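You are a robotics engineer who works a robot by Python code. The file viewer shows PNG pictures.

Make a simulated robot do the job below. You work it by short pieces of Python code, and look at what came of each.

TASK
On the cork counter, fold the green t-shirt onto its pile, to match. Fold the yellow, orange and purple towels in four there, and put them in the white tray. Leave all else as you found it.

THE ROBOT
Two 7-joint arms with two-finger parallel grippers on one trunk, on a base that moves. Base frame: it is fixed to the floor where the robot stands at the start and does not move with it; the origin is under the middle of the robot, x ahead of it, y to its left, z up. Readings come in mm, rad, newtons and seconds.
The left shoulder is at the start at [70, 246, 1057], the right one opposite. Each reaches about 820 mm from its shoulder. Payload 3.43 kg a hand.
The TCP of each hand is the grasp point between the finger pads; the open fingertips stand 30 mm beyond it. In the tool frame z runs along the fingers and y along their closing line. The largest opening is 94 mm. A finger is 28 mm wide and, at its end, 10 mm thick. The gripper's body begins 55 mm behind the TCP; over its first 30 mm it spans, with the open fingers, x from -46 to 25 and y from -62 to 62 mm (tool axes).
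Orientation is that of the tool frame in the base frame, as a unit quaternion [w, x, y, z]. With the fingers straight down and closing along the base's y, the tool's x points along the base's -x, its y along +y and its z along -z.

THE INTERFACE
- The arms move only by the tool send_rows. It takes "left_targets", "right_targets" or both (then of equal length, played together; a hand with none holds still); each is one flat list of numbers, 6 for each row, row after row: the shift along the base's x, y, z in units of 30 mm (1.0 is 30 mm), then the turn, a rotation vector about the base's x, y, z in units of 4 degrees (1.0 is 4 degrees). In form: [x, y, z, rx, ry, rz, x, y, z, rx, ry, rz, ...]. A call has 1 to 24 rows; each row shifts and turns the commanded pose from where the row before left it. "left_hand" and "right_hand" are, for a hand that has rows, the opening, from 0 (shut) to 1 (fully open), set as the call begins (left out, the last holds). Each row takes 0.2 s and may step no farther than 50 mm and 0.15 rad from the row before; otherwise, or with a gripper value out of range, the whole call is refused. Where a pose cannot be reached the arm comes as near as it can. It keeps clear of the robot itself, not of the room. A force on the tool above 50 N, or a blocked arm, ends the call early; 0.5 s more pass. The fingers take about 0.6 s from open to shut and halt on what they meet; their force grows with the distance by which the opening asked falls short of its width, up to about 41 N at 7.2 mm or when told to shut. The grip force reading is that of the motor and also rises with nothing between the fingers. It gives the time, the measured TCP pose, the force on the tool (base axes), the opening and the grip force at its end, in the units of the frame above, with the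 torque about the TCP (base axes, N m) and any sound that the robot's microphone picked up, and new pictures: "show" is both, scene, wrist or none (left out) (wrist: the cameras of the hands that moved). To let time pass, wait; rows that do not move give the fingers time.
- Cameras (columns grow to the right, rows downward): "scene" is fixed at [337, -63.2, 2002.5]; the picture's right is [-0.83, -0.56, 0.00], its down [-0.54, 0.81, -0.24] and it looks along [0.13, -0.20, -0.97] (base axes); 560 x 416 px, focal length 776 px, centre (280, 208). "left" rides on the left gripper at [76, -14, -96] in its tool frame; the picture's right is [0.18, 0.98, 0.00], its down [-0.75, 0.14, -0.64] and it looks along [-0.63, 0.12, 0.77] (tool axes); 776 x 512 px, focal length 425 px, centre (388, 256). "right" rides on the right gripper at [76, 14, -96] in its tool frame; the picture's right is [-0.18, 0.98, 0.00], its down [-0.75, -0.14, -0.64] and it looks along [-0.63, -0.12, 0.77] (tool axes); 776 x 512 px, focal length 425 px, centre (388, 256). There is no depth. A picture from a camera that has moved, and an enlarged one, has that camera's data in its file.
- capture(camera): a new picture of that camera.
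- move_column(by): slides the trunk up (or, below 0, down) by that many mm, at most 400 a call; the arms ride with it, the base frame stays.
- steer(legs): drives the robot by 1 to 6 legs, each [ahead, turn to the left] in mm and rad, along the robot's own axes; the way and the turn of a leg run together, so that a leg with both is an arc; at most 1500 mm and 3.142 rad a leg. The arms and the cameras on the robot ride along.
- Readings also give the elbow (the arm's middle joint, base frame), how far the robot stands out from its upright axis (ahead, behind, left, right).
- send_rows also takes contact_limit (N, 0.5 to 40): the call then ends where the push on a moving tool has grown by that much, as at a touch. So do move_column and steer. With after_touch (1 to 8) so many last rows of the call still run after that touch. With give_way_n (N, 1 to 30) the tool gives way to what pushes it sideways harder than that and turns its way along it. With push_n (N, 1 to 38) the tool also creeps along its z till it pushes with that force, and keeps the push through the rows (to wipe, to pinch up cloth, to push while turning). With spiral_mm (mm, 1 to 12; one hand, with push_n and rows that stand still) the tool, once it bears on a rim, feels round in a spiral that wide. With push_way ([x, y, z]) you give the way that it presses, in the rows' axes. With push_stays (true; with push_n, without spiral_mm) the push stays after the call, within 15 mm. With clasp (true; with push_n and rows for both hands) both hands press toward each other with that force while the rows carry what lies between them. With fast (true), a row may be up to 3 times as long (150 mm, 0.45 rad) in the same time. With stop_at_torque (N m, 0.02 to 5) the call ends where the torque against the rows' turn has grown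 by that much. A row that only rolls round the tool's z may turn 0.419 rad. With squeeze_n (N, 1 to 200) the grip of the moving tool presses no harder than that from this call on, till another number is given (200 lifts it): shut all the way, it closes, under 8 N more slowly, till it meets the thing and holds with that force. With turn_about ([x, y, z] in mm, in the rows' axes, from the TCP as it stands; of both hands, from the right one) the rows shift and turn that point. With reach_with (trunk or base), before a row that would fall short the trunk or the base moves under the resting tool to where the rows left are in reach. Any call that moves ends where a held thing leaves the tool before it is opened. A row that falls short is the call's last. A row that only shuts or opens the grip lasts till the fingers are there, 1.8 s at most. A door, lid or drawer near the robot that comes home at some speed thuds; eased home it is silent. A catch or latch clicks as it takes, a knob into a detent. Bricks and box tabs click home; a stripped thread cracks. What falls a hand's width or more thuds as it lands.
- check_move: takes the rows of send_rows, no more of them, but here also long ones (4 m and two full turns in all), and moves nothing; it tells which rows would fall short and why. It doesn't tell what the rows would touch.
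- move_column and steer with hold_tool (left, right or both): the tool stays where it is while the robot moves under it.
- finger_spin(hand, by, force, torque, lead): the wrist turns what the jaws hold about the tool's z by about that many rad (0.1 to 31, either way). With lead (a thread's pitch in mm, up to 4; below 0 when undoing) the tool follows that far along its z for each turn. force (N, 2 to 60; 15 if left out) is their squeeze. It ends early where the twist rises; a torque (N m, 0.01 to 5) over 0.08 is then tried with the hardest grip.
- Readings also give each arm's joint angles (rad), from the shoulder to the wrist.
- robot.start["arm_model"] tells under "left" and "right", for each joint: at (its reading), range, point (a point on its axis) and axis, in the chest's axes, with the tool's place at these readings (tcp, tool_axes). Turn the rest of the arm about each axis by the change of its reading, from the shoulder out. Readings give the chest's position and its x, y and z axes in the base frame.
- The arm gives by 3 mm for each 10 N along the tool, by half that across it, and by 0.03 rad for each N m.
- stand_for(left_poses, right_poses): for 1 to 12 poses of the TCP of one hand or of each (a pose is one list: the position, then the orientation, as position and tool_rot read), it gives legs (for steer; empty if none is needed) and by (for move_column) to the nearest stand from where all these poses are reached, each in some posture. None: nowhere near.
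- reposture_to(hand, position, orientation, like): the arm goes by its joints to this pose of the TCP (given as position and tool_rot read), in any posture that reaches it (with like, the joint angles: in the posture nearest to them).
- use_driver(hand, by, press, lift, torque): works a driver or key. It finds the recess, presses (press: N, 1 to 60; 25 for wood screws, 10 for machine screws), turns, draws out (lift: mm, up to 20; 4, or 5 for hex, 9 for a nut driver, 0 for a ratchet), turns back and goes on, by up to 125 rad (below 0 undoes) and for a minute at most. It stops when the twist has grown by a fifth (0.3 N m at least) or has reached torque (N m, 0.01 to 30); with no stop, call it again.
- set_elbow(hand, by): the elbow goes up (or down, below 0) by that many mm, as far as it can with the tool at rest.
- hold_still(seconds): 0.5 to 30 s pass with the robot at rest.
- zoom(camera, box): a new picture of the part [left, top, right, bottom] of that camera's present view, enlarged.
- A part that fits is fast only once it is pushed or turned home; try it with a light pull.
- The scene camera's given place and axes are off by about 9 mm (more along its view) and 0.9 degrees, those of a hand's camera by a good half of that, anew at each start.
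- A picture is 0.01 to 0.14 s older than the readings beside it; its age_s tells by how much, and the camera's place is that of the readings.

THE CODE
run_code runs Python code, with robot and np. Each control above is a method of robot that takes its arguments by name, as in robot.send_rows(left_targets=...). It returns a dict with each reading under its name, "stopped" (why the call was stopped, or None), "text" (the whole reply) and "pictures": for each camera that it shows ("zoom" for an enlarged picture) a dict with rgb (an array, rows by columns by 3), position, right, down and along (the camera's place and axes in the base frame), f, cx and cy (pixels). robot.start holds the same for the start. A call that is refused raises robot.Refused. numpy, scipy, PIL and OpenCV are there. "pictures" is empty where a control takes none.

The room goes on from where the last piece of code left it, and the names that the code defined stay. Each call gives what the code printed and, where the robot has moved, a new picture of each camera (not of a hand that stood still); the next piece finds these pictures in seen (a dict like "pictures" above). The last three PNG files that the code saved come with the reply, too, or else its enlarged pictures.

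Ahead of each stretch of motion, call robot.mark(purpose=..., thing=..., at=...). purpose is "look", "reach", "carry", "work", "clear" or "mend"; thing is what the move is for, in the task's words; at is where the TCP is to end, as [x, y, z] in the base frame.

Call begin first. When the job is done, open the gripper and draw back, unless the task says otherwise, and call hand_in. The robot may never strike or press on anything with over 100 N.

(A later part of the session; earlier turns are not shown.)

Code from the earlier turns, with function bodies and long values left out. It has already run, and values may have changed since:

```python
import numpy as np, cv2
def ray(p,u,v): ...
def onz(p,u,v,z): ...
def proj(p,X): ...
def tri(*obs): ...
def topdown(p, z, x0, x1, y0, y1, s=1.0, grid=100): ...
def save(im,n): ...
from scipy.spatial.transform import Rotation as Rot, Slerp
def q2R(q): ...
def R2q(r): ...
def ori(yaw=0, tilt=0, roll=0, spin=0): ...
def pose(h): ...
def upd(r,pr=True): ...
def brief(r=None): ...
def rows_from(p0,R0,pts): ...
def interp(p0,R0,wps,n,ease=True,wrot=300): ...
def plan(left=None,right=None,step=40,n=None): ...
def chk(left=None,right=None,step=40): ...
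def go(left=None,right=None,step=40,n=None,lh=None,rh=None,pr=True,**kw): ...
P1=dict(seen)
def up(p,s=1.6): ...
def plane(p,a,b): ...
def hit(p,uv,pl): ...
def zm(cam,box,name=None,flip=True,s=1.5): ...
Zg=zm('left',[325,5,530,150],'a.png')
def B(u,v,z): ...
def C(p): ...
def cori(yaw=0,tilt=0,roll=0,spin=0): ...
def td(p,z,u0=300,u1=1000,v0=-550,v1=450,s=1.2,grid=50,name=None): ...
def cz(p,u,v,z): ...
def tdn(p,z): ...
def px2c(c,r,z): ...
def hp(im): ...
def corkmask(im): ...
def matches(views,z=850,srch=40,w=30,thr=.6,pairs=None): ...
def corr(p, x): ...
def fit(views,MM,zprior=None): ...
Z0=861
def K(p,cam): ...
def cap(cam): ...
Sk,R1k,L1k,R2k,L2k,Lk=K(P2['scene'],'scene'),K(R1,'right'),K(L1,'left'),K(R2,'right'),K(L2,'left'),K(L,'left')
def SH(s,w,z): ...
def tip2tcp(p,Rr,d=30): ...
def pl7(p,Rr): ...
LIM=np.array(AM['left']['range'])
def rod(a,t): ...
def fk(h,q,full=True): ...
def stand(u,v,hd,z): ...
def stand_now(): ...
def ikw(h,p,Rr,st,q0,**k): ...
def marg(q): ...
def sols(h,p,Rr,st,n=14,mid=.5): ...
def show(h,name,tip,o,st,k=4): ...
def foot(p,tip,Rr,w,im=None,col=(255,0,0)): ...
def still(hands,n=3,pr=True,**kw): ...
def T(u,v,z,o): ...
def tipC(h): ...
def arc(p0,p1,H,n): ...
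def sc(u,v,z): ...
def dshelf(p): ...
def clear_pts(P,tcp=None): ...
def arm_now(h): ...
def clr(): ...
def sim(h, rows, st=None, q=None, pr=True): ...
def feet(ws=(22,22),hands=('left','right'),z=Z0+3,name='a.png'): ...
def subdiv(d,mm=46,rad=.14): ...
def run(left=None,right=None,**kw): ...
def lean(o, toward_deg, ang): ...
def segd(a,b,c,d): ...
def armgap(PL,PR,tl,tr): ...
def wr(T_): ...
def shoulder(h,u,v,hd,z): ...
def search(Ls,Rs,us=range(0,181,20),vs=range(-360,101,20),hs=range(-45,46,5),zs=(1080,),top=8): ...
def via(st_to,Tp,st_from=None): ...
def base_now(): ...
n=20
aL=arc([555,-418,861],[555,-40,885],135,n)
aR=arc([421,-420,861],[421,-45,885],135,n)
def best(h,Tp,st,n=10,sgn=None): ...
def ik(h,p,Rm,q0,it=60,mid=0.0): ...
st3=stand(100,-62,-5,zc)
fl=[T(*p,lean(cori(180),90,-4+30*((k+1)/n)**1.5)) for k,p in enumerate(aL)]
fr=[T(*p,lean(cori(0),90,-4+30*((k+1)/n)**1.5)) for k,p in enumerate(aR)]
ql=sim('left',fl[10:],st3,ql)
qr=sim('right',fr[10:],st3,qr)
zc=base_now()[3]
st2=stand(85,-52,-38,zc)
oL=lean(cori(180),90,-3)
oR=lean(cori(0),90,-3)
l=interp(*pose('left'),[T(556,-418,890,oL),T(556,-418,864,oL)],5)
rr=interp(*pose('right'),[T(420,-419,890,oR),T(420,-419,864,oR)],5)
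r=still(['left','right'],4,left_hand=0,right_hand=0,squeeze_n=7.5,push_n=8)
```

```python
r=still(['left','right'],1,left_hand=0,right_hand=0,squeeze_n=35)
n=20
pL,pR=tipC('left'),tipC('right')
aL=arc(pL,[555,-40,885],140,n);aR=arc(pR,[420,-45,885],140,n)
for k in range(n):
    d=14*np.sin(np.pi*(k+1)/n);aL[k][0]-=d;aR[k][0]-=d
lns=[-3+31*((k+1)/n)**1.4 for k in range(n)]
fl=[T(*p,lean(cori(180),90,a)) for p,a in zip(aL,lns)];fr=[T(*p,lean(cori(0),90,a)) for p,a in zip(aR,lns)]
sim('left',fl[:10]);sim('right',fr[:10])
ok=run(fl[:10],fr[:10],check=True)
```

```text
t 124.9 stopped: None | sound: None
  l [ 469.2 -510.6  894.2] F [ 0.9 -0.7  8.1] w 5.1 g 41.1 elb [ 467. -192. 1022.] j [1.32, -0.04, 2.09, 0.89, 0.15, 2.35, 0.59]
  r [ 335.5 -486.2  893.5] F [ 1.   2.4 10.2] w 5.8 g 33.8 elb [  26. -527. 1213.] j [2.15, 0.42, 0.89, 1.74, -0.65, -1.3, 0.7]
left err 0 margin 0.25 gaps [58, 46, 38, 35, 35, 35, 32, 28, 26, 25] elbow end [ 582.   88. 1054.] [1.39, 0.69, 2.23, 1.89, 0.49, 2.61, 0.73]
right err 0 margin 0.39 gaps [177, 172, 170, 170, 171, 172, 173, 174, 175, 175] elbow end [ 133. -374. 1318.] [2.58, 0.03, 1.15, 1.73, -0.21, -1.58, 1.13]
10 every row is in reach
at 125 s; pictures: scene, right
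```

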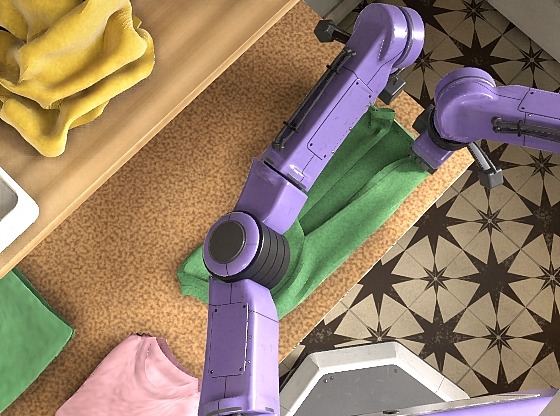

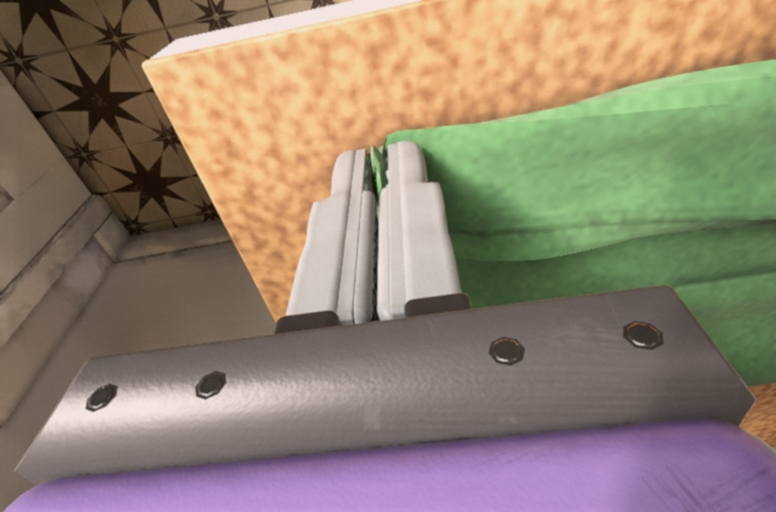

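```python
aL=arc(pL,[555,-80,885],135,n);aR=arc(pR,[420,-88,885],135,n)
for k in range(n):
    d=12*np.sin(np.pi*(k+1)/n);aL[k][0]-=d;aR[k][0]-=d
fl=[T(*p,lean(cori(180),90,a)) for p,a in zip(aL,lns)];fr=[T(*p,lean(cori(0),90,a)) for p,a in zip(aR,lns)]
ql=sim('left',fl[:11]);qr=sim('right',fr[:11])
if run(fl[:11],fr[:11],check=True):
    robot.mark(purpose='work',thing='green t-shirt',at=fl[-1][0].tolist())
    r=run(fl[:11],fr[:11]);clr()
    r=upd(robot.steer(legs=[[0,np.radians(29)]],hold_tool='both'));clr();print(base_now(),tipC('left'),tipC('right'))
    Sk=cap('scene');td(Sk,Z0+8,250,800,-520,150,1.7,name='a.png');
```

```text
left err 0 margin 0.25 gaps [59, 47, 38, 34, 34, 34, 32, 29, 27, 26, 27] elbow end [ 581.   96. 1041.] [1.33, 0.71, 2.29, 1.93, 0.47, 2.61, 0.72]
right err 0 margin 0.39 gaps [177, 172, 169, 169, 169, 170, 171, 172, 173, 173, 173] elbow end [ 139. -365. 1317.] [2.58, -0.01, 1.15, 1.72, -0.22, -1.59, 1.15]
11 every row is in reach
t 130.0 stopped: None | sound: None
  l [ 495.2 -312.6 1034.3] F [ 0.2  0.4 -0.6] w 5.0 g 40.4 elb [ 595.    3. 1067.] j [1.46, 0.79, 2.12, 1.93, 0.73, 2.39, 0.89]
  r [ 361.2 -292.7 1034.1] F [ 0.6 -0.1 -0.6] w 5.5 g 31.5 elb [  71. -383. 1314.] j [2.59, -0.02, 1.15, 1.72, -0.21, -1.59, 1.15]
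  tips [ 543.8 -222.4 1004.8] [ 408.3 -227.6 1004.6]
   left elbow [ 584.  111. 1066.] wrist [ 544. -184. 1221.] shelf gap [71. 23. 38.]
   right elbow [ 140. -364. 1314.] wrist [ 409. -187. 1221.] shelf gap [448. 171. 173.]
t 135.1 stopped: None | sound: None
  l [ 495.  -312.6 1034.8] F [ 0.2  0.1 -0.4] w 5.0 g 41.2 elb [ 492.    31.9 1097. ] j [1.6, 0.04, 1.96, 1.35, 0.74, 2.23, 0.67]
  r [ 360.5 -293.2 1033.9] F [ 0.3  0.3 -0.6] w 5.5 g 32.1 elb [ 118. -453. 1332.] j [2.85, 0.44, 0.83, 2.18, -0.22, -1.56, 1.39]
   left elbow [ 478.  121. 1097.] wrist [ 544. -183. 1222.] shelf gap [121.  37.  38.]
   right elbow [ 198. -424. 1332.] wrist [ 409. -187. 1221.] shelf gap [396. 172. 174.]
(np.float64(87.09014933123846), np.float64(-52.30493178910172), np.float64(-8.755707582590688), np.float64(1077.7)) [ 543.6 -222.5 1005.3] [ 407.8 -228.2 1004.4]
at 135 s; pictures: scene, right, left, a.png
```

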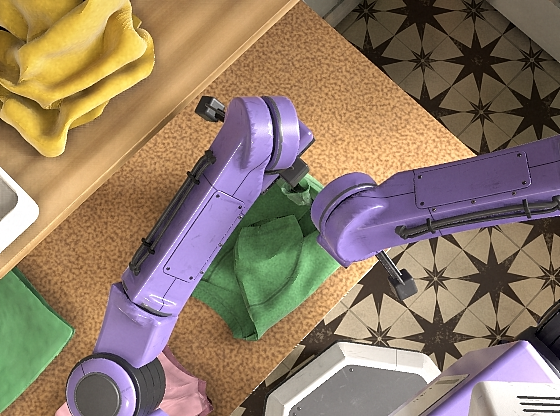

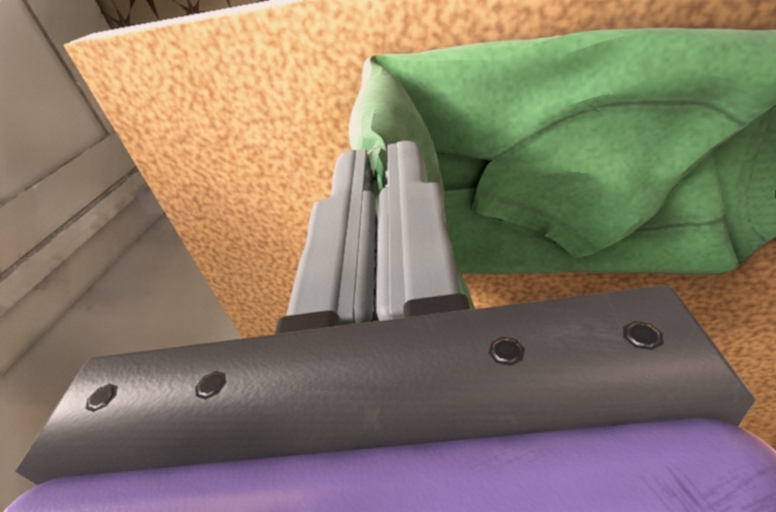

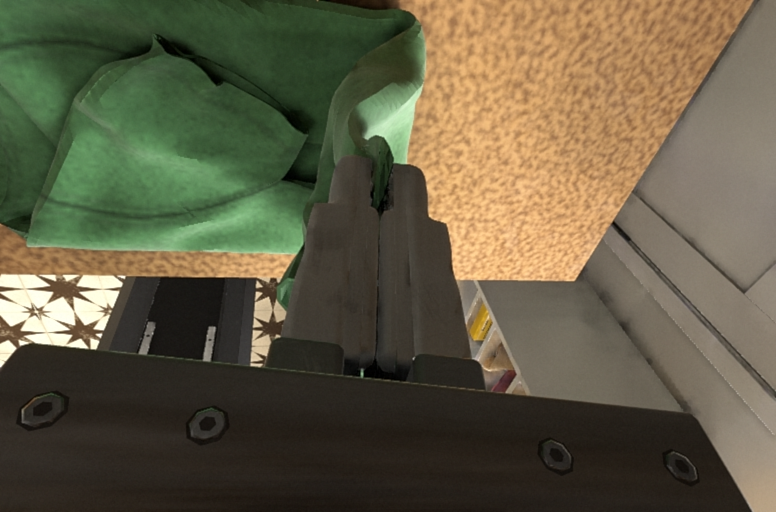

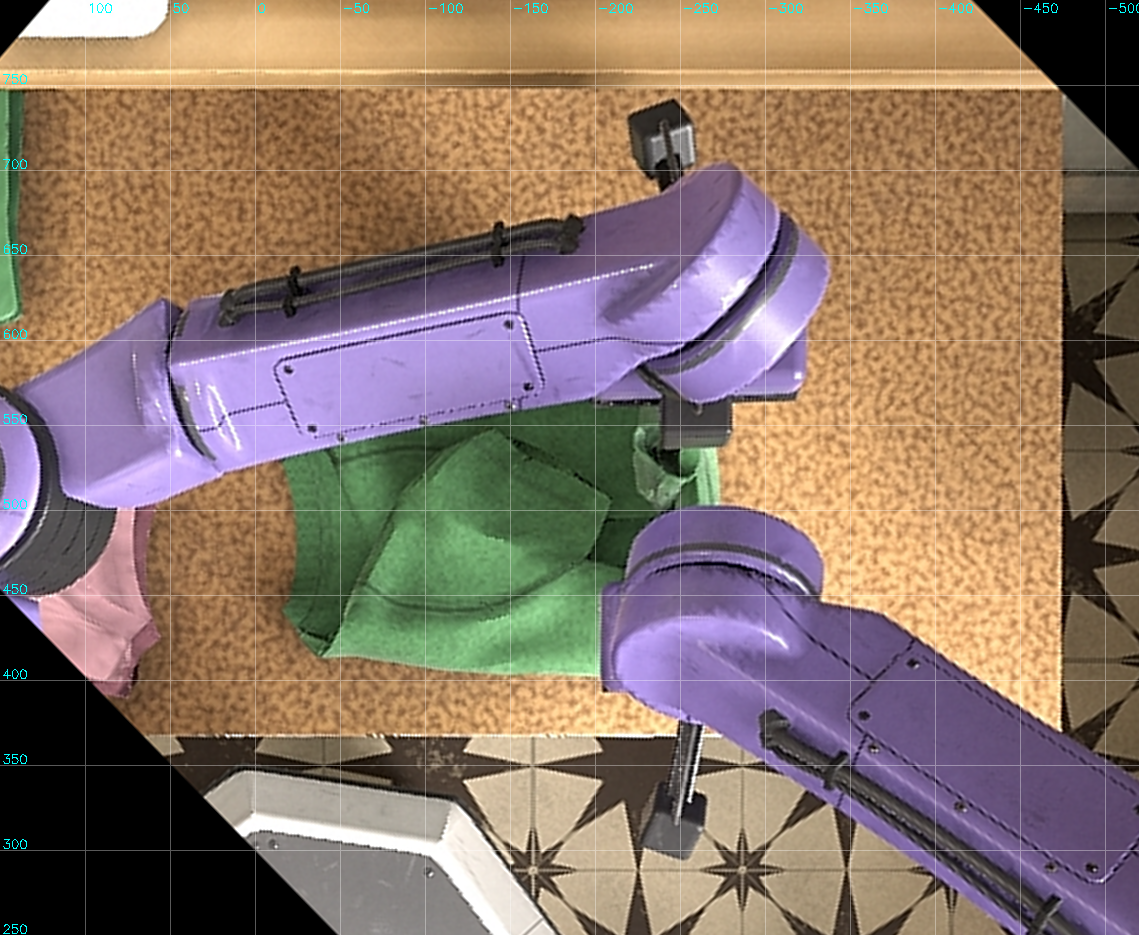

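```python
def qarc(p0,p1,n):
    p0=np.array(p0,float);p1=np.array(p1,float);out=[]
    for k in range(1,n+1):
        a=np.pi/2*k/n;f=np.sin(a);g=1-np.cos(a);g=.65*g+.35*f
        out.append(np.array([p0[0]+(p1[0]-p0[0])*f,p0[1]+(p1[1]-p0[1])*f,p0[2]+(p1[2]-p0[2])*g]))
    return out
n=10
aL=qarc(tipC('left'),[554,-62,889],n);aR=qarc(tipC('right'),[424,-68,889],n)
lns=np.linspace(11,30,n+1)[1:]
fl=[T(*p,lean(cori(180),90,a)) for p,a in zip(aL,lns)];fr=[T(*p,lean(cori(0),90,a)) for p,a in zip(aR,lns)]
sim('left',fl);sim('right',fr)
if run(fl,fr,check=True):
    r=run(fl,fr);clr()
    Sk=cap('scene');td(Sk,Z0+12,250,800,-520,150,1.7,name='a.png');
```

```text
left err 0 margin 0.26 gaps [35, 33, 31, 30, 32, 36, 44, 54, 65, 77] elbow end [413. 325. 952.] [0.91, 0.73, 2.31, 2.02, 0.84, 1.81, 0.66]
right err 0 margin 0.18 gaps [169, 167, 164, 162, 162, 162, 164, 168, 173, 179] elbow end [ 362. -253. 1228.] [2.19, -0.22, 1.17, 1.67, -0.38, -1.92, 2.08]
10 every row is in reach
t 138.7 stopped: None | sound: None
  l [ 535.8 -147.1  915. ] F [-1.2  1.  -0.4] w 4.8 g 40.3 elb [469. 252. 967.] j [0.97, 0.77, 2.24, 2.02, 0.92, 1.74, 0.7]
  r [ 407.5 -129.1  915. ] F [-0.3  0.5 -0.8] w 5.5 g 32.0 elb [ 318. -325. 1213.] j [2.11, -0.19, 1.22, 1.67, -0.4, -2.0, 2.16]
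  tips [553.7 -62.  889.1] [424.1 -67.7 889. ]
   left elbow [415. 334. 967.] wrist [ 553.   49. 1080.] shelf gap [251.  78.  80.]
   right elbow [ 372. -261. 1213.] wrist [ 425.   42. 1080.] shelf gap [205. 179. 182.]
at 139 s; pictures: scene, right, left, a.png
```

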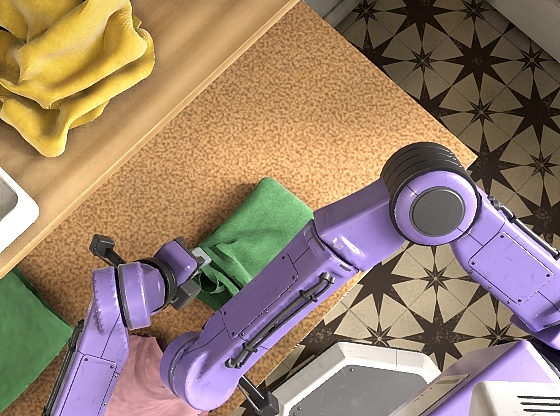

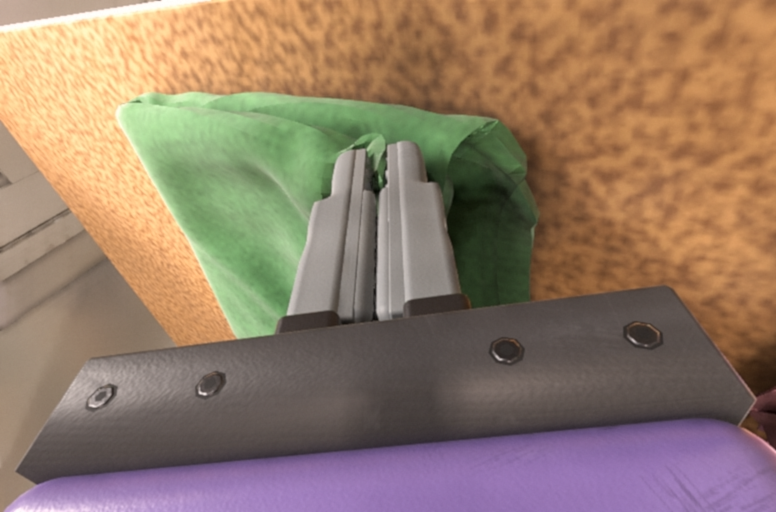

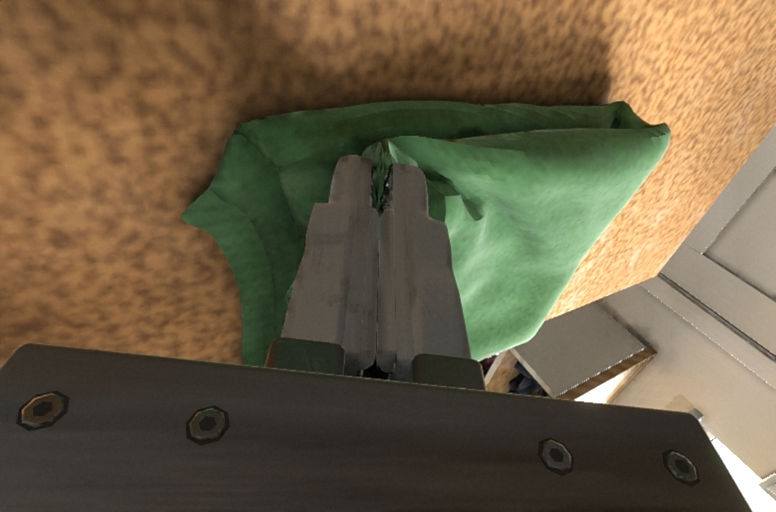

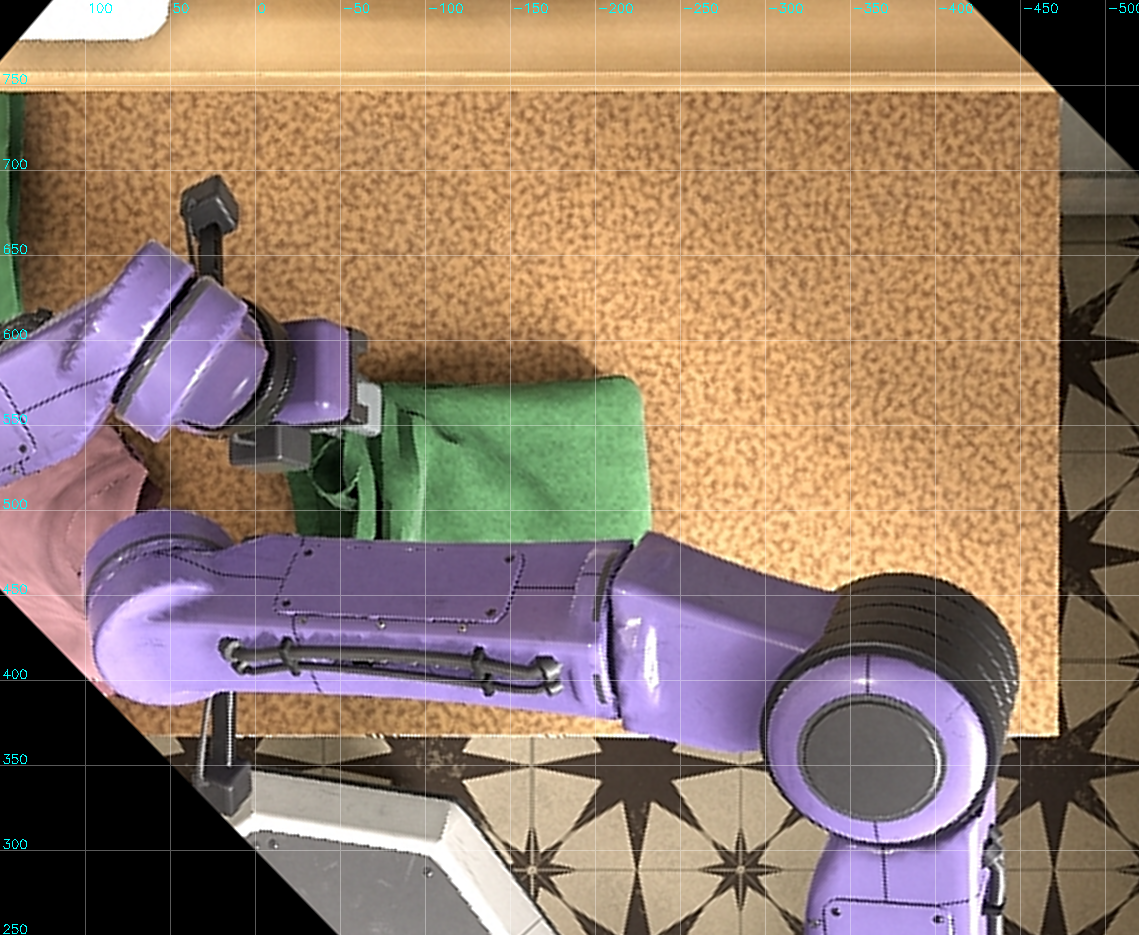

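```python
robot.mark(purpose='clear',thing='green t-shirt',at=B(554,-45,950).tolist())
def Lp(u,v,z,a): return T(u,v,z,lean(cori(180),90,a))
def Rp(u,v,z,a): return T(u,v,z,lean(cori(0),90,a))
seq=[(0,889,30),(1,891,30),(8,899,29),(15,912,24),(16,928,17)]
l=[Lp(554,-62+d,z,a) for d,z,a in seq];rr=[Rp(424,-68+d,z,a) for d,z,a in seq]
r=run(l,rr,lh=24/94,rh=24/94,pr=False)
robot.mark(purpose='reach',thing='green t-shirt',at=B(556,-212,894).tolist())
l=interp(*pose('left'),[Lp(554,-70,940,10),Lp(554,-212,930,-3)],6);rr=interp(*pose('right'),[Rp(424,-76,940,10),Rp(422,-218,930,-3)],6)
sim('left',l);sim('right',rr)
if run(l,rr,check=True):
    r=run(l,rr,lh=60/94,rh=60/94);clr()
    Sk=cap('scene');td(Sk,Z0+12,250,800,-520,150,1.7,name='a.png');
```

```text
left err 0 margin 0.36 gaps [32, 30, 30, 31, 32, 32] elbow end [ 472.   97. 1094.] [1.61, -0.04, 1.74, 1.22, 0.73, 2.25, 0.6]
right err 0 margin 0.25 gaps [159, 158, 158, 159, 160, 160] elbow end [ 281. -534. 1156.] [1.97, 0.86, 1.42, 2.27, -0.7, -1.78, 1.78]
6 every row is in reach
t 142.4 stopped: None | sound: None
  l [ 505.9 -310.3  959.7] F [-0.3 -0.2  0.1] w 59.8 g 0.0 elb [ 482.   10. 1094.] j [1.61, -0.04, 1.74, 1.22, 0.74, 2.24, 0.61]
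  r [ 374.8 -292.8  959.6] F [-0.2  0.4  0.5] w 59.5 g 0.1 elb [ 180. -577. 1156.] j [1.97, 0.86, 1.42, 2.26, -0.7, -1.78, 1.78]
  tips [ 553.9 -211.4  929.7] [ 421.7 -218.1  929.6]
   left elbow [ 472.   98. 1094.] wrist [ 554. -222. 1149.] shelf gap [128.  33.  35.]
   right elbow [ 282. -534. 1156.] wrist [ 422. -228. 1149.] shelf gap [296. 160. 162.]
at 142 s; pictures: scene, right, left, a.png
```

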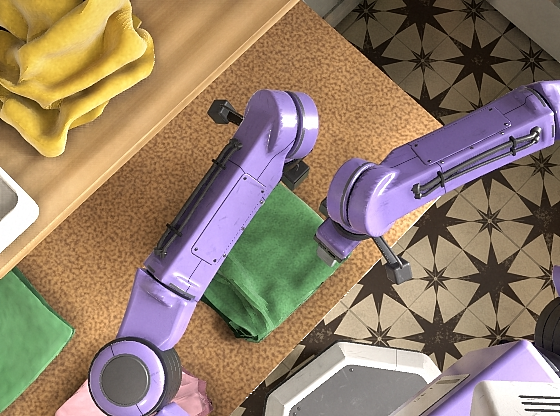

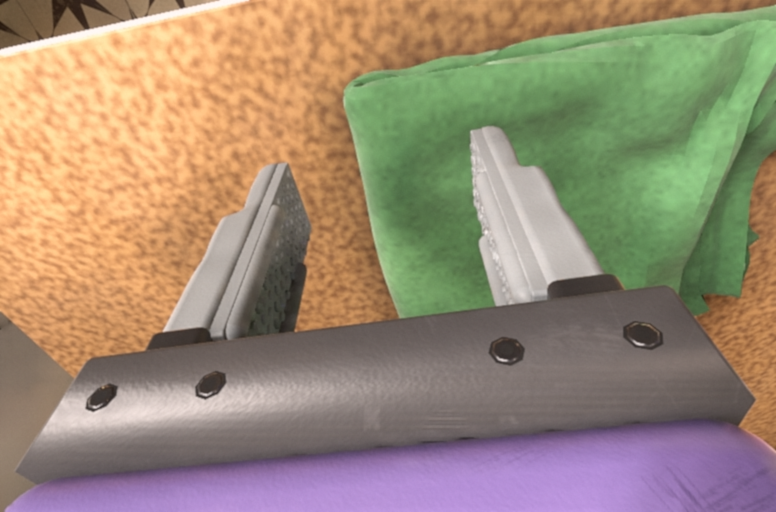

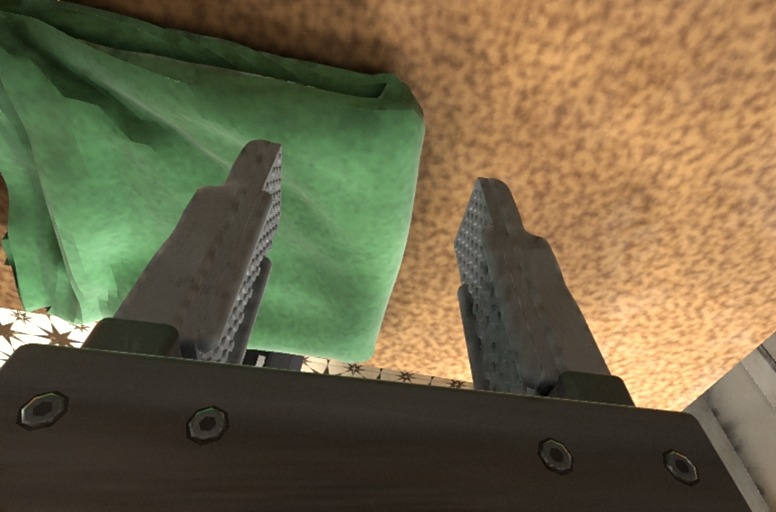

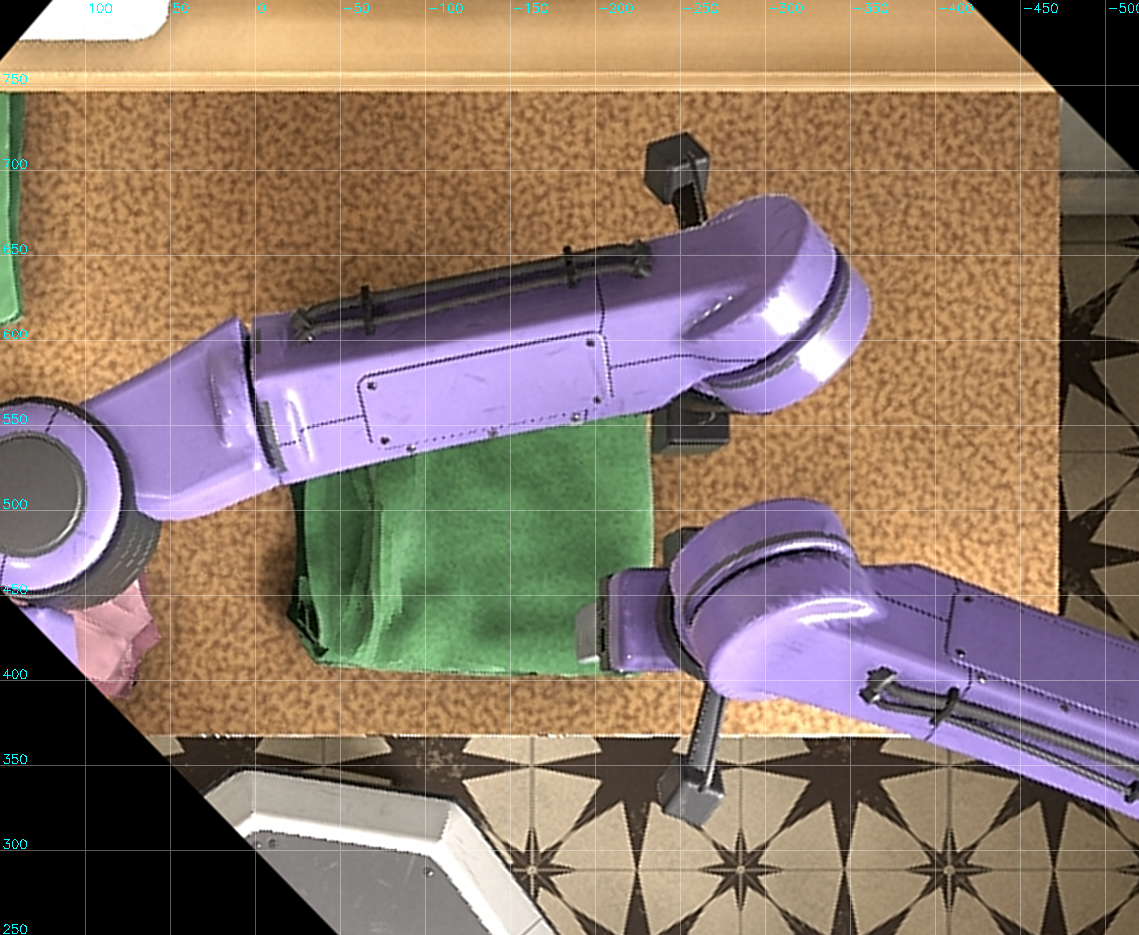

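```python
Zgk=K(Zg,'left')
def fl_(px,s=1.5): return (776-px[0]/s,512-px[1]/s)
def fu(px): return (776-px[0]/1.6,512-px[1]/1.6)
print('collar L',[C(a) if i==0 else a for i,a in enumerate(tri((Zgk,*fl_((552,47))),(L1k,*fu((1062,525))),(R1k,*fu((262,582)))))])
print('front right top',[C(a) if i==0 else a for i,a in enumerate(tri((Zgk,*fl_((845,662))),(L1k,*fu((1170,815))),(R1k,*fu((243,695))),(Sk,73,331)))])
print('front left top',[C(a) if i==0 else a for i,a in enumerate(tri((Zgk,*fl_((252,540))),(L1k,*fu((918,622))),(R1k,*fu((103,681)))))])
print('neck bottom',[C(a) if i==0 else a for i,a in enumerate(tri((Zgk,*fl_((665,183))),(L1k,*fu((1140,612)))))])
print('pink far left',[C(a) if i==0 else a for i,a in enumerate(tri((L1k,188,44),(R1k,715,55)))])
print('pink collar',[C(a) if i==0 else a for i,a in enumerate(tri((Lk,388,243),(K(P1['scene'],'scene'),157,338)))])
ims=[td(p,893,560,850,100,360,2,grid=50) for p in (Zgk,L1k,R1k)];save(np.hstack(ims),'a.png')
```

```text
collar L [array([797.4, 300.4, 900.1]), [17.8, 15.3, 3.6]]
front right top [array([612.1, 138.6, 896.8]), [1.1, 9.3, 5.4, 3.8]]
front left top [array([604.8, 307.5, 892.3]), [1.3, 1.3, 0.5]]
neck bottom [array([763.3, 231.3, 894.7]), [0.6, 0.6]]
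pink far left [array([545.4, 233.7, 889.1]), [2.5, 2.5]]
pink collar [array([515.7,  61.1, 897.1]), [0.5, 0.5]]
at 142 s; pictures: a.png
```

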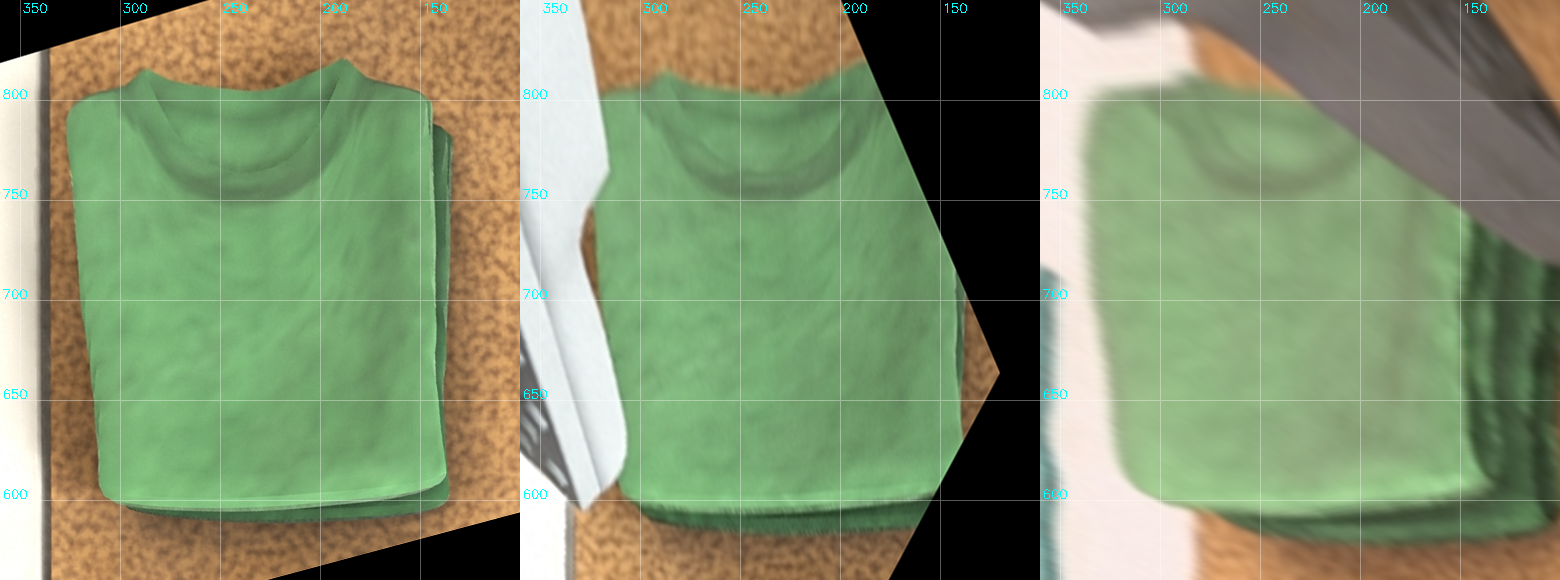

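```python
def pair(u,v,z,dirdeg,ln,gap=135,spread=0):
    # two hands on one edge; dirdeg: heading in which the fingers point when they lean (free end of the cloth side)
    a=np.radians(dirdeg);lv=np.array([-np.sin(a),np.cos(a)])*gap/2
    oL=lean(lean(cori(dirdeg+270),dirdeg+90,spread),dirdeg+180,ln);oR=lean(lean(cori(dirdeg+90),dirdeg-90,spread),dirdeg+180,ln)
    return T(u+lv[0],v+lv[1],z,oL),T(u-lv[0],v-lv[1],z,oR)
def pairs(keys,n):
    k=np.array(keys,float);w=np.array([1,1,1,4,4,1,4][:k.shape[1]])
    d=np.r_[0,np.cumsum(np.linalg.norm(np.diff(k,axis=0)*w,axis=1))]
    ww=np.ones(n);ww[0]=ww[-1]=.55;s=np.cumsum(ww)/ww.sum()*d[-1]
    P=[pair(*[np.interp(x,d,k[:,j]) for j in range(k.shape[1])]) for x in s]
    return [p[0] for p in P],[p[1] for p in P]
def handgap(rows):
    g=[]
    for p,Rr in rows:
        pts=[C(p+Rr.apply(q)) for q in [(x,y,z) for x in (-46,25) for y in (-62,62) for z in (-55,-90,-125)]+[(x,y,z) for x in (60,100) for y in (-34,34) for z in (-78,-118)]]
        g.append((int(min(dshelf(q) for q in pts)),int(min(q[2] for q in pts))))
    return 'hand: shelf gap %d, lowest z %d'%(min(a for a,b in g),min(b for a,b in g))
bn=base_now();stA=stand_now();stB=stand(bn[0],bn[1],30,bn[3])
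l1,r1=pairs([(489,-217,862,-90,-4),(487,-195,905,-89,0),(485,-150,1000,-82,10),(490,-120,1080,-65,22),(500,-110,1125,-45,32)],16)
ql=sim('left',l1);qr=sim('right',r1);print(handgap(l1+r1))
for hd in np.linspace(bn[2],30,5):
    s_=stand(bn[0],bn[1],hd,bn[3]);a=via(s_,l1[-1],None) if False else via(stA,l1[-1],s_)
    print(round(hd),C(a[0]).round(),handgap([a]),end=' | ');sim('left',[a],s_,ql)
eL,eR=via(stA,l1[-1],stB),via(stA,r1[-1],stB);m=(C(eL[0]+eL[1].apply([0,0,30]))+C(eR[0]+eR[1].apply([0,0,30])))/2;print(m)
l2,r2=pairs([(*m,-45+30-bn[2],32),(560,215,1112,0,60),(640,232,1095,2,84),(720,235,1088,3,90),(805,237,1084,3,90)],16)
ql=sim('left',l2,stB,ql);qr=sim('right',r2,stB,qr);print(handgap(l2+r2))
l3,r3=pairs([(805,237,1084,3,90),(785,235,1045,3,86),(720,231,985,3,72),(660,228,935,3,56),(615,225,912,3,45)],14)
ql=sim('left',l3,stB,ql);qr=sim('right',r3,stB,qr);print(handgap(l3+r3))
```

```text
left err 0 margin 0.26 gaps [65, 50, 38, 31, 29, 31, 34, 37, 41, 46, 54, 63, 74, 86, 99, 106] elbow end [ 467.  279. 1098.] [1.57, 0.57, 2.31, 1.98, 0.62, 2.32, 1.41]
right err 0 margin 0.22 gaps [177, 170, 165, 163, 163, 165, 167, 169, 171, 174, 177, 182, 186, 190, 195, 198] elbow end [ 302. -403. 1282.] [2.37, 0.34, 1.6, 1.9, -0.26, -2.47, 1.52]
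hand: shelf gap 0, lowest z 955
-9 [ 536.  -51. 1151.] hand: shelf gap 43, lowest z 1164 | left err 0 margin 0.26 gaps [106] elbow end [ 467.  279. 1098.] [1.57, 0.57, 2.31, 1.98, 0.62, 2.32, 1.41]
1 [ 530.   25. 1151.] hand: shelf gap 60, lowest z 1164 | left err 0 margin 0.26 gaps [120] elbow end [ 406.  339. 1098.] [1.57, 0.57, 2.31, 1.98, 0.62, 2.32, 1.41]
11 [ 511.   98. 1151.] hand: shelf gap 91, lowest z 1164 | left err 0 margin 0.26 gaps [144] elbow end [ 336.  387. 1098.] [1.57, 0.57, 2.31, 1.98, 0.62, 2.32, 1.41]
20 [ 479.  167. 1151.] hand: shelf gap 125, lowest z 1164 | left err 0 margin 0.26 gaps [178] elbow end [ 258.  422. 1098.] [1.57, 0.57, 2.31, 1.98, 0.62, 2.32, 1.41]
30 [ 437.  230. 1151.] hand: shelf gap 170, lowest z 1164 | left err 0 margin 0.26 gaps [222] elbow end [ 176.  444. 1098.] [1.57, 0.57, 2.31, 1.98, 0.62, 2.32, 1.41]
[ 445.5  161.3 1125.1]
left err 0 margin 0.24 gaps [217, 207, 197, 187, 176, 164, 153, 142, 132, 124, 104, 85, 70, 56, 49, 49] elbow end [263. 336. 987.] [1.18, 0.08, 2.29, 1.08, 0.09, 0.5, 2.05]
right err 0 margin 0.25 gaps [116, 108, 98, 87, 76, 66, 59, 51, 43, 40, 38, 37, 36, 36, 36, 37] elbow end [ 546. -169. 1148.] [1.86, 0.39, 1.2, 1.48, -2.31, -1.78, 0.77]
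hand: shelf gap 31, lowest z 1022
left err 0 margin 0.28 gaps [57, 71, 81, 89, 98, 107, 115, 122, 129, 136, 142, 148, 153, 156] elbow end [167. 432. 982.] [1.14, 0.56, 2.04, 1.78, 0.39, 1.43, 1.79]
right err 0 margin 0.57 gaps [37, 39, 40, 41, 42, 44, 45, 46, 48, 49, 50, 51, 51, 52] elbow end [ 554. -171. 1110.] [1.7, 0.42, 1.41, 1.84, -1.52, -2.09, 1.03]
hand: shelf gap 45, lowest z 928
at 142 s; pictures: none, as the robot has not moved
```

```python
l=interp(*pose('left'),[Lp(555,-217,900,-4),Lp(555,-217,866,-4)],5);rr=interp(*pose('right'),[Rp(421,-221,900,-4),Rp(421,-221,866,-4)],5)
r=run(l,rr,lh=36/94,rh=36/94,show='wrist')
save(np.vstack([r['pictures']['left']['rgb'][:340],r['pictures']['right']['rgb'][:340]]),'c.png')
r=still(['left','right'],4,left_hand=0,right_hand=0,squeeze_n=30,push_n=4)
zm('left',[290,50,480,240],'a.png',flip=False);zm('right',[290,50,480,240],'b.png',flip=False);print(tipC('left'),tipC('right'))
```

```text
t 143.8 stopped: None | sound: None
  l [ 505.3 -316.3  897.6] F [ 1.8 -0.4  3.6] w 35.9 g 0.5 elb [ 479.     3.1 1061. ] j [1.5, -0.06, 1.69, 1.2, 0.7, 2.15, 0.65]
  r [ 373.1 -295.9  897.5] F [0.  0.  5.4] w 35.5 g 0.1 elb [ 182. -584. 1124.] j [1.82, 0.89, 1.35, 2.3, -0.94, -1.66, 1.74]
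  tips [ 554.5 -216.7  867.7] [ 420.8 -220.9  867.6]
t 146.2 stopped: None | sound: None
  l [ 505.1 -316.9  899.8] F [ 0.1 -0.5  5.4] w 6.8 g 34.2 elb [ 478.    3. 1062.] j [1.5, -0.06, 1.69, 1.2, 0.7, 2.15, 0.65]
  r [ 372.6 -296.3  900.3] F [0.8 1.4 4.6] w 5.7 g 25.9 elb [ 180. -584. 1125.] j [1.83, 0.89, 1.35, 2.31, -0.93, -1.66, 1.74]
[ 554.4 -217.3  869.9] [ 420.4 -221.3  870.4]
at 146 s; pictures: scene, right, left, c.png, a.png, b.png
```

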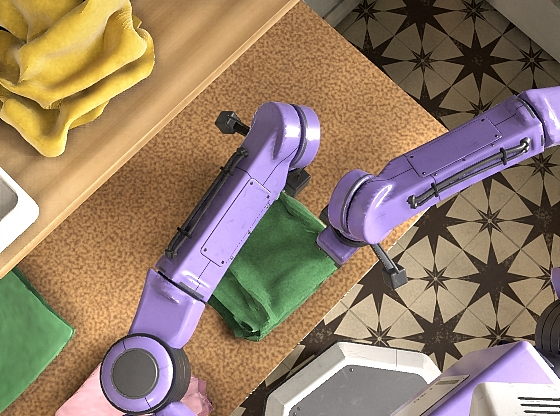

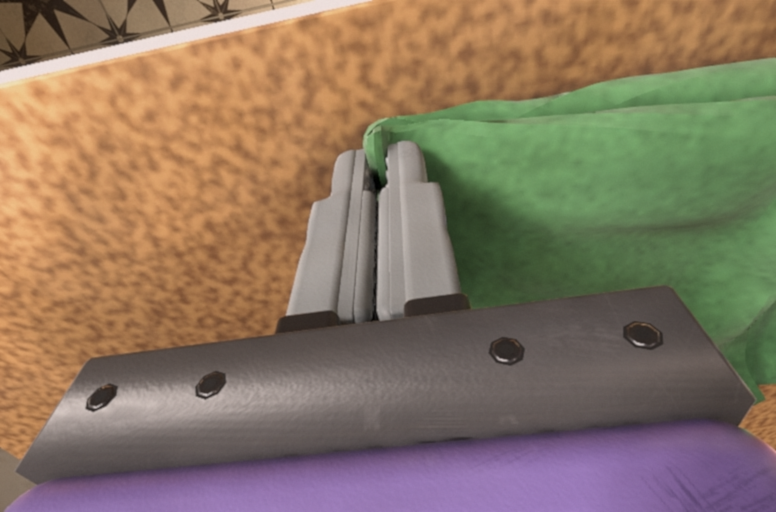

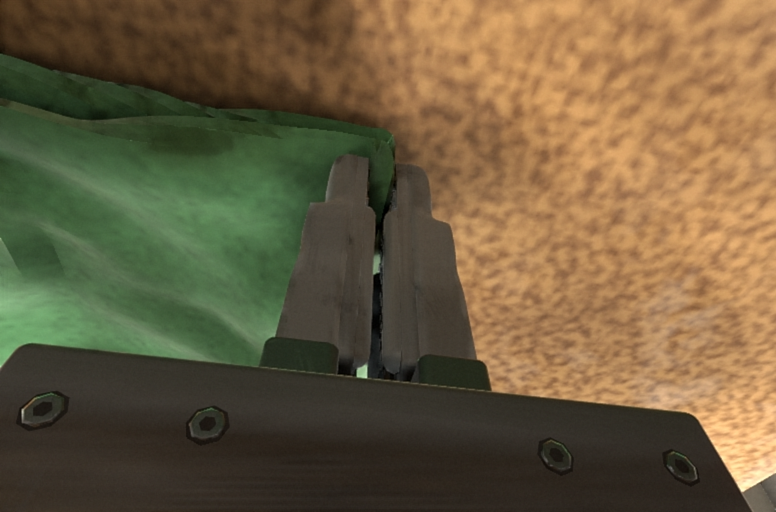

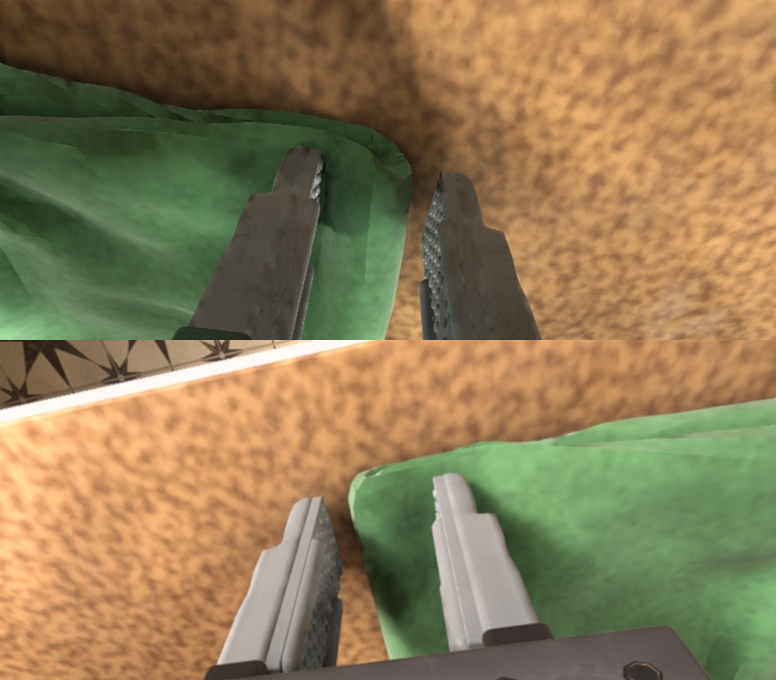

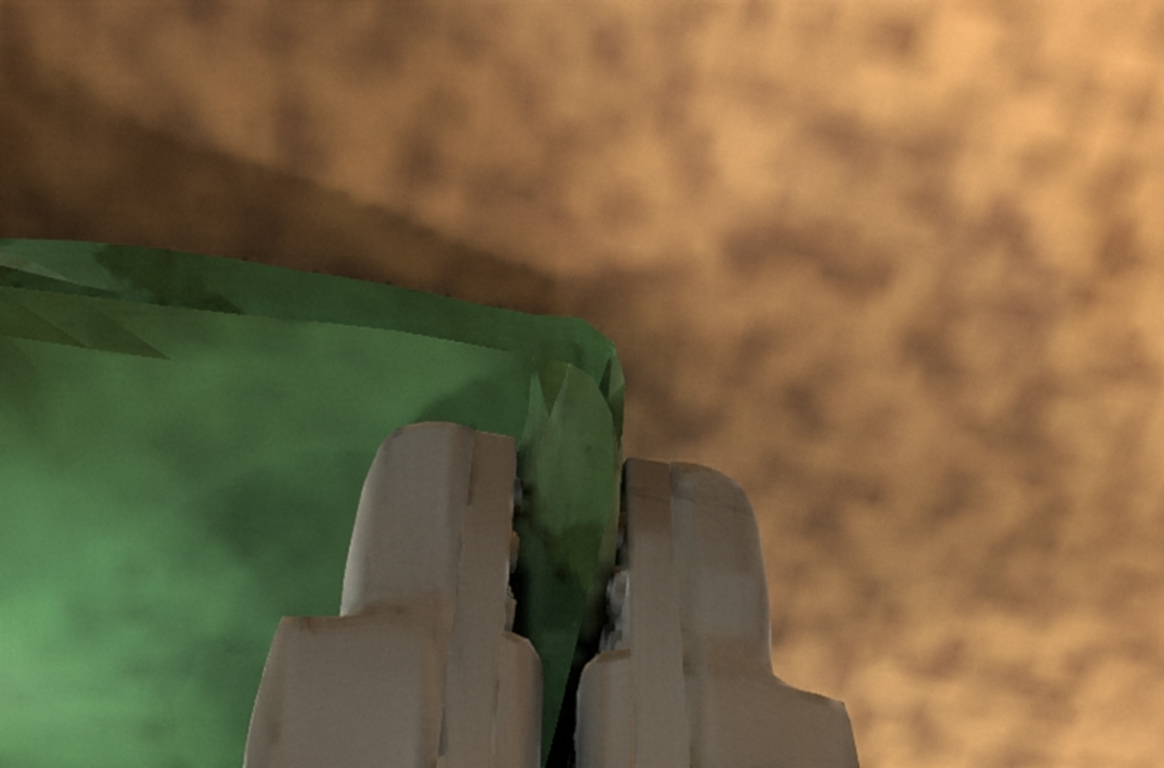

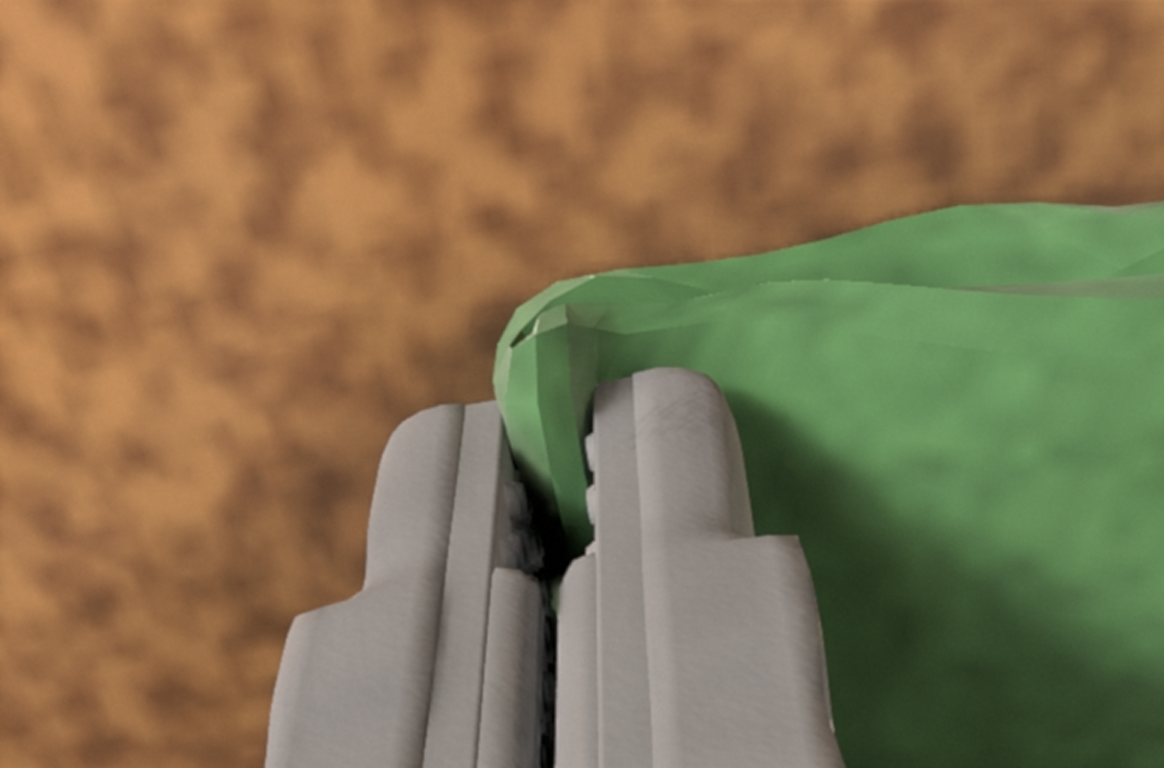

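```python
l1,r1=pairs([(487.5,-219,870,-91.5,-4,134),(482,-197,910,-88,0,134),(465,-160,990,-76,10,134),(464,-130,1070,-58,22,134),(490,-105,1128,-45,32,134)],18)
sim('left',l1);sim('right',r1);print(handgap(l1+r1))
if run(l1,r1,check=True):
    robot.mark(purpose='carry',thing='green t-shirt',at=pair(615,225,912,3,45)[0][0].tolist())
    r=run(l1,r1);clr()
```

```text
left err 0 margin 0.25 gaps [63, 52, 45, 42, 43, 47, 54, 60, 65, 70, 77, 84, 92, 97, 101, 107, 113, 117] elbow end [ 465.  283. 1100.] [1.58, 0.59, 2.32, 2.01, 0.64, 2.34, 1.42]
right err 0 margin 0.22 gaps [176, 173, 171, 172, 175, 179, 184, 190, 192, 195, 198, 202, 206, 207, 206, 207, 207, 208] elbow end [ 293. -398. 1292.] [2.42, 0.32, 1.58, 1.9, -0.25, -2.43, 1.5]
hand: shelf gap 16, lowest z 961
18 every row is in reach
t 150.4 stopped: None | sound: None
  l [ 509.5 -142.2 1152. ] F [-1.3  1.5 -1.4] w 6.3 g 31.6 elb [ 507.  199. 1106.] j [1.6, 0.61, 2.28, 2.02, 0.69, 2.29, 1.46]
  r [ 398.5 -217.1 1151.6] F [-0.3  0.1 -0.9] w 5.0 g 22.9 elb [ 214.1 -443.  1295. ] j [2.44, 0.32, 1.56, 1.9, -0.26, -2.41, 1.49]
  tips [ 538.2  -58.2 1126.6] [ 442.6 -152.3 1126.2]
   left elbow [ 463.  288. 1106.] wrist [ 455.   24. 1313.] shelf gap [131. 120. 117.]
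   right elbow [ 291. -396. 1295.] wrist [ 360.  -68. 1312.] shelf gap [296. 239. 208.]
at 150 s; pictures: scene, right, left
```

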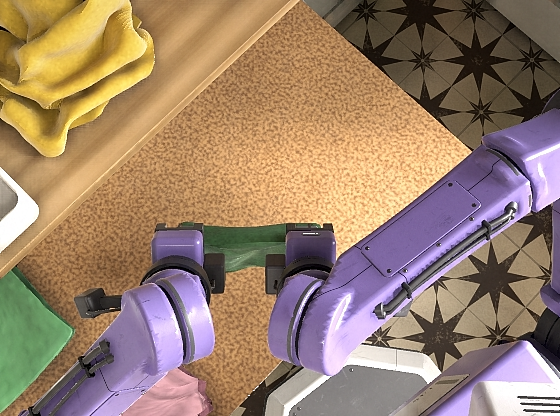

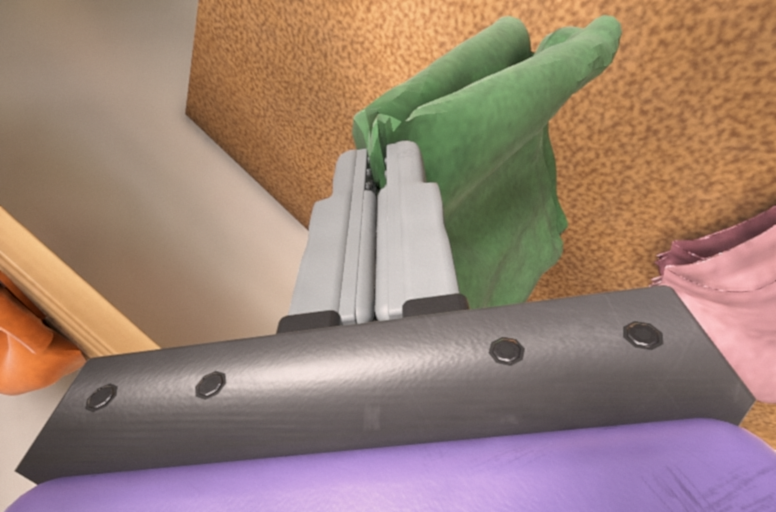

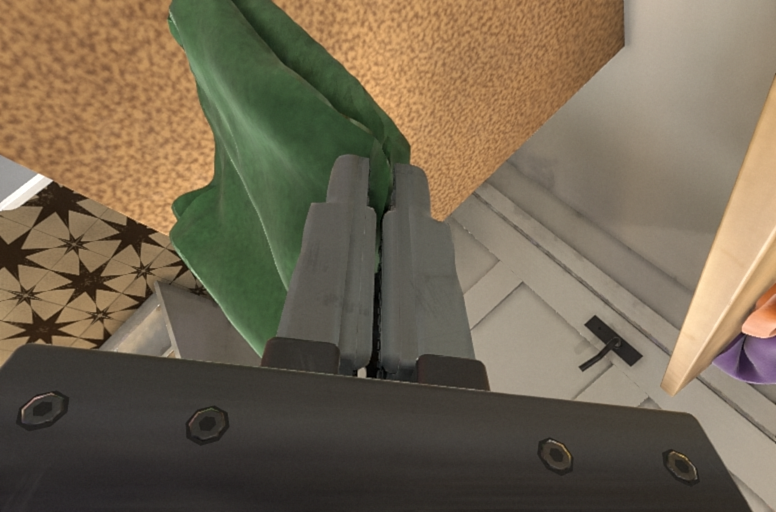

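```python
r=upd(robot.steer(legs=[[0,np.radians(38)]]));clr();print(base_now(),tipC('left'),tipC('right'))
m=(tipC('left')+tipC('right'))/2;d_=tipC('left')-tipC('right');dd=np.degrees(np.arctan2(d_[1],d_[0]))-90;print(m,dd)
l2,r2=pairs([(*m,dd,32,134),(560,215,1118,0,60,134),(640,232,1100,2,84,134),(720,235,1092,3,90,134),(800,237,1090,3,90,134)],18)
ql=sim('left',l2);qr=sim('right',r2);print(handgap(l2+r2))
ok=run(l2,r2,check=True)
```

```text
t 153.7 stopped: None | sound: None
  l [ 464.8  138.9 1151.9] F [-2.1  0.8 -1.5] w 6.3 g 32.1 elb [ 254.  408. 1105.] j [1.6, 0.61, 2.29, 2.02, 0.69, 2.29, 1.46]
  r [ 423.    11.1 1151.7] F [ 0.   0.  -0.5] w 5.0 g 22.4 elb [ 416. -281. 1294.] j [2.43, 0.32, 1.57, 1.91, -0.26, -2.41, 1.48]
   left elbow [ 176.  447. 1105.] wrist [ 331.  235. 1313.] shelf gap [410. 267. 228.]
   right elbow [ 460. -201. 1294.] wrist [ 313.  101. 1313.] shelf gap [137. 140. 246.]
(np.float64(87.09014933123846), np.float64(-52.30493178910172), np.float64(28.878781836995703), np.float64(1078.4)) [ 447.6  219.2 1126.5] [ 429.8   86.  1126.3]
[ 438.7  152.6 1126.4] -7.61987441987101
left err 0 margin 0.24 gaps [222, 214, 205, 195, 185, 175, 164, 154, 144, 134, 125, 113, 94, 79, 65, 51, 43, 43] elbow end [262. 345. 985.] [1.18, 0.13, 2.29, 1.15, 0.08, 0.54, 2.06]
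right err 0 margin 0.25 gaps [134, 127, 118, 108, 97, 85, 72, 63, 56, 49, 44, 43, 42, 41, 40, 40, 40, 41] elbow end [ 542. -169. 1149.] [1.86, 0.36, 1.22, 1.46, -2.3, -1.78, 0.76]
hand: shelf gap 26, lowest z 1028
18 every row is in reach
at 154 s; pictures: scene, right, left
```

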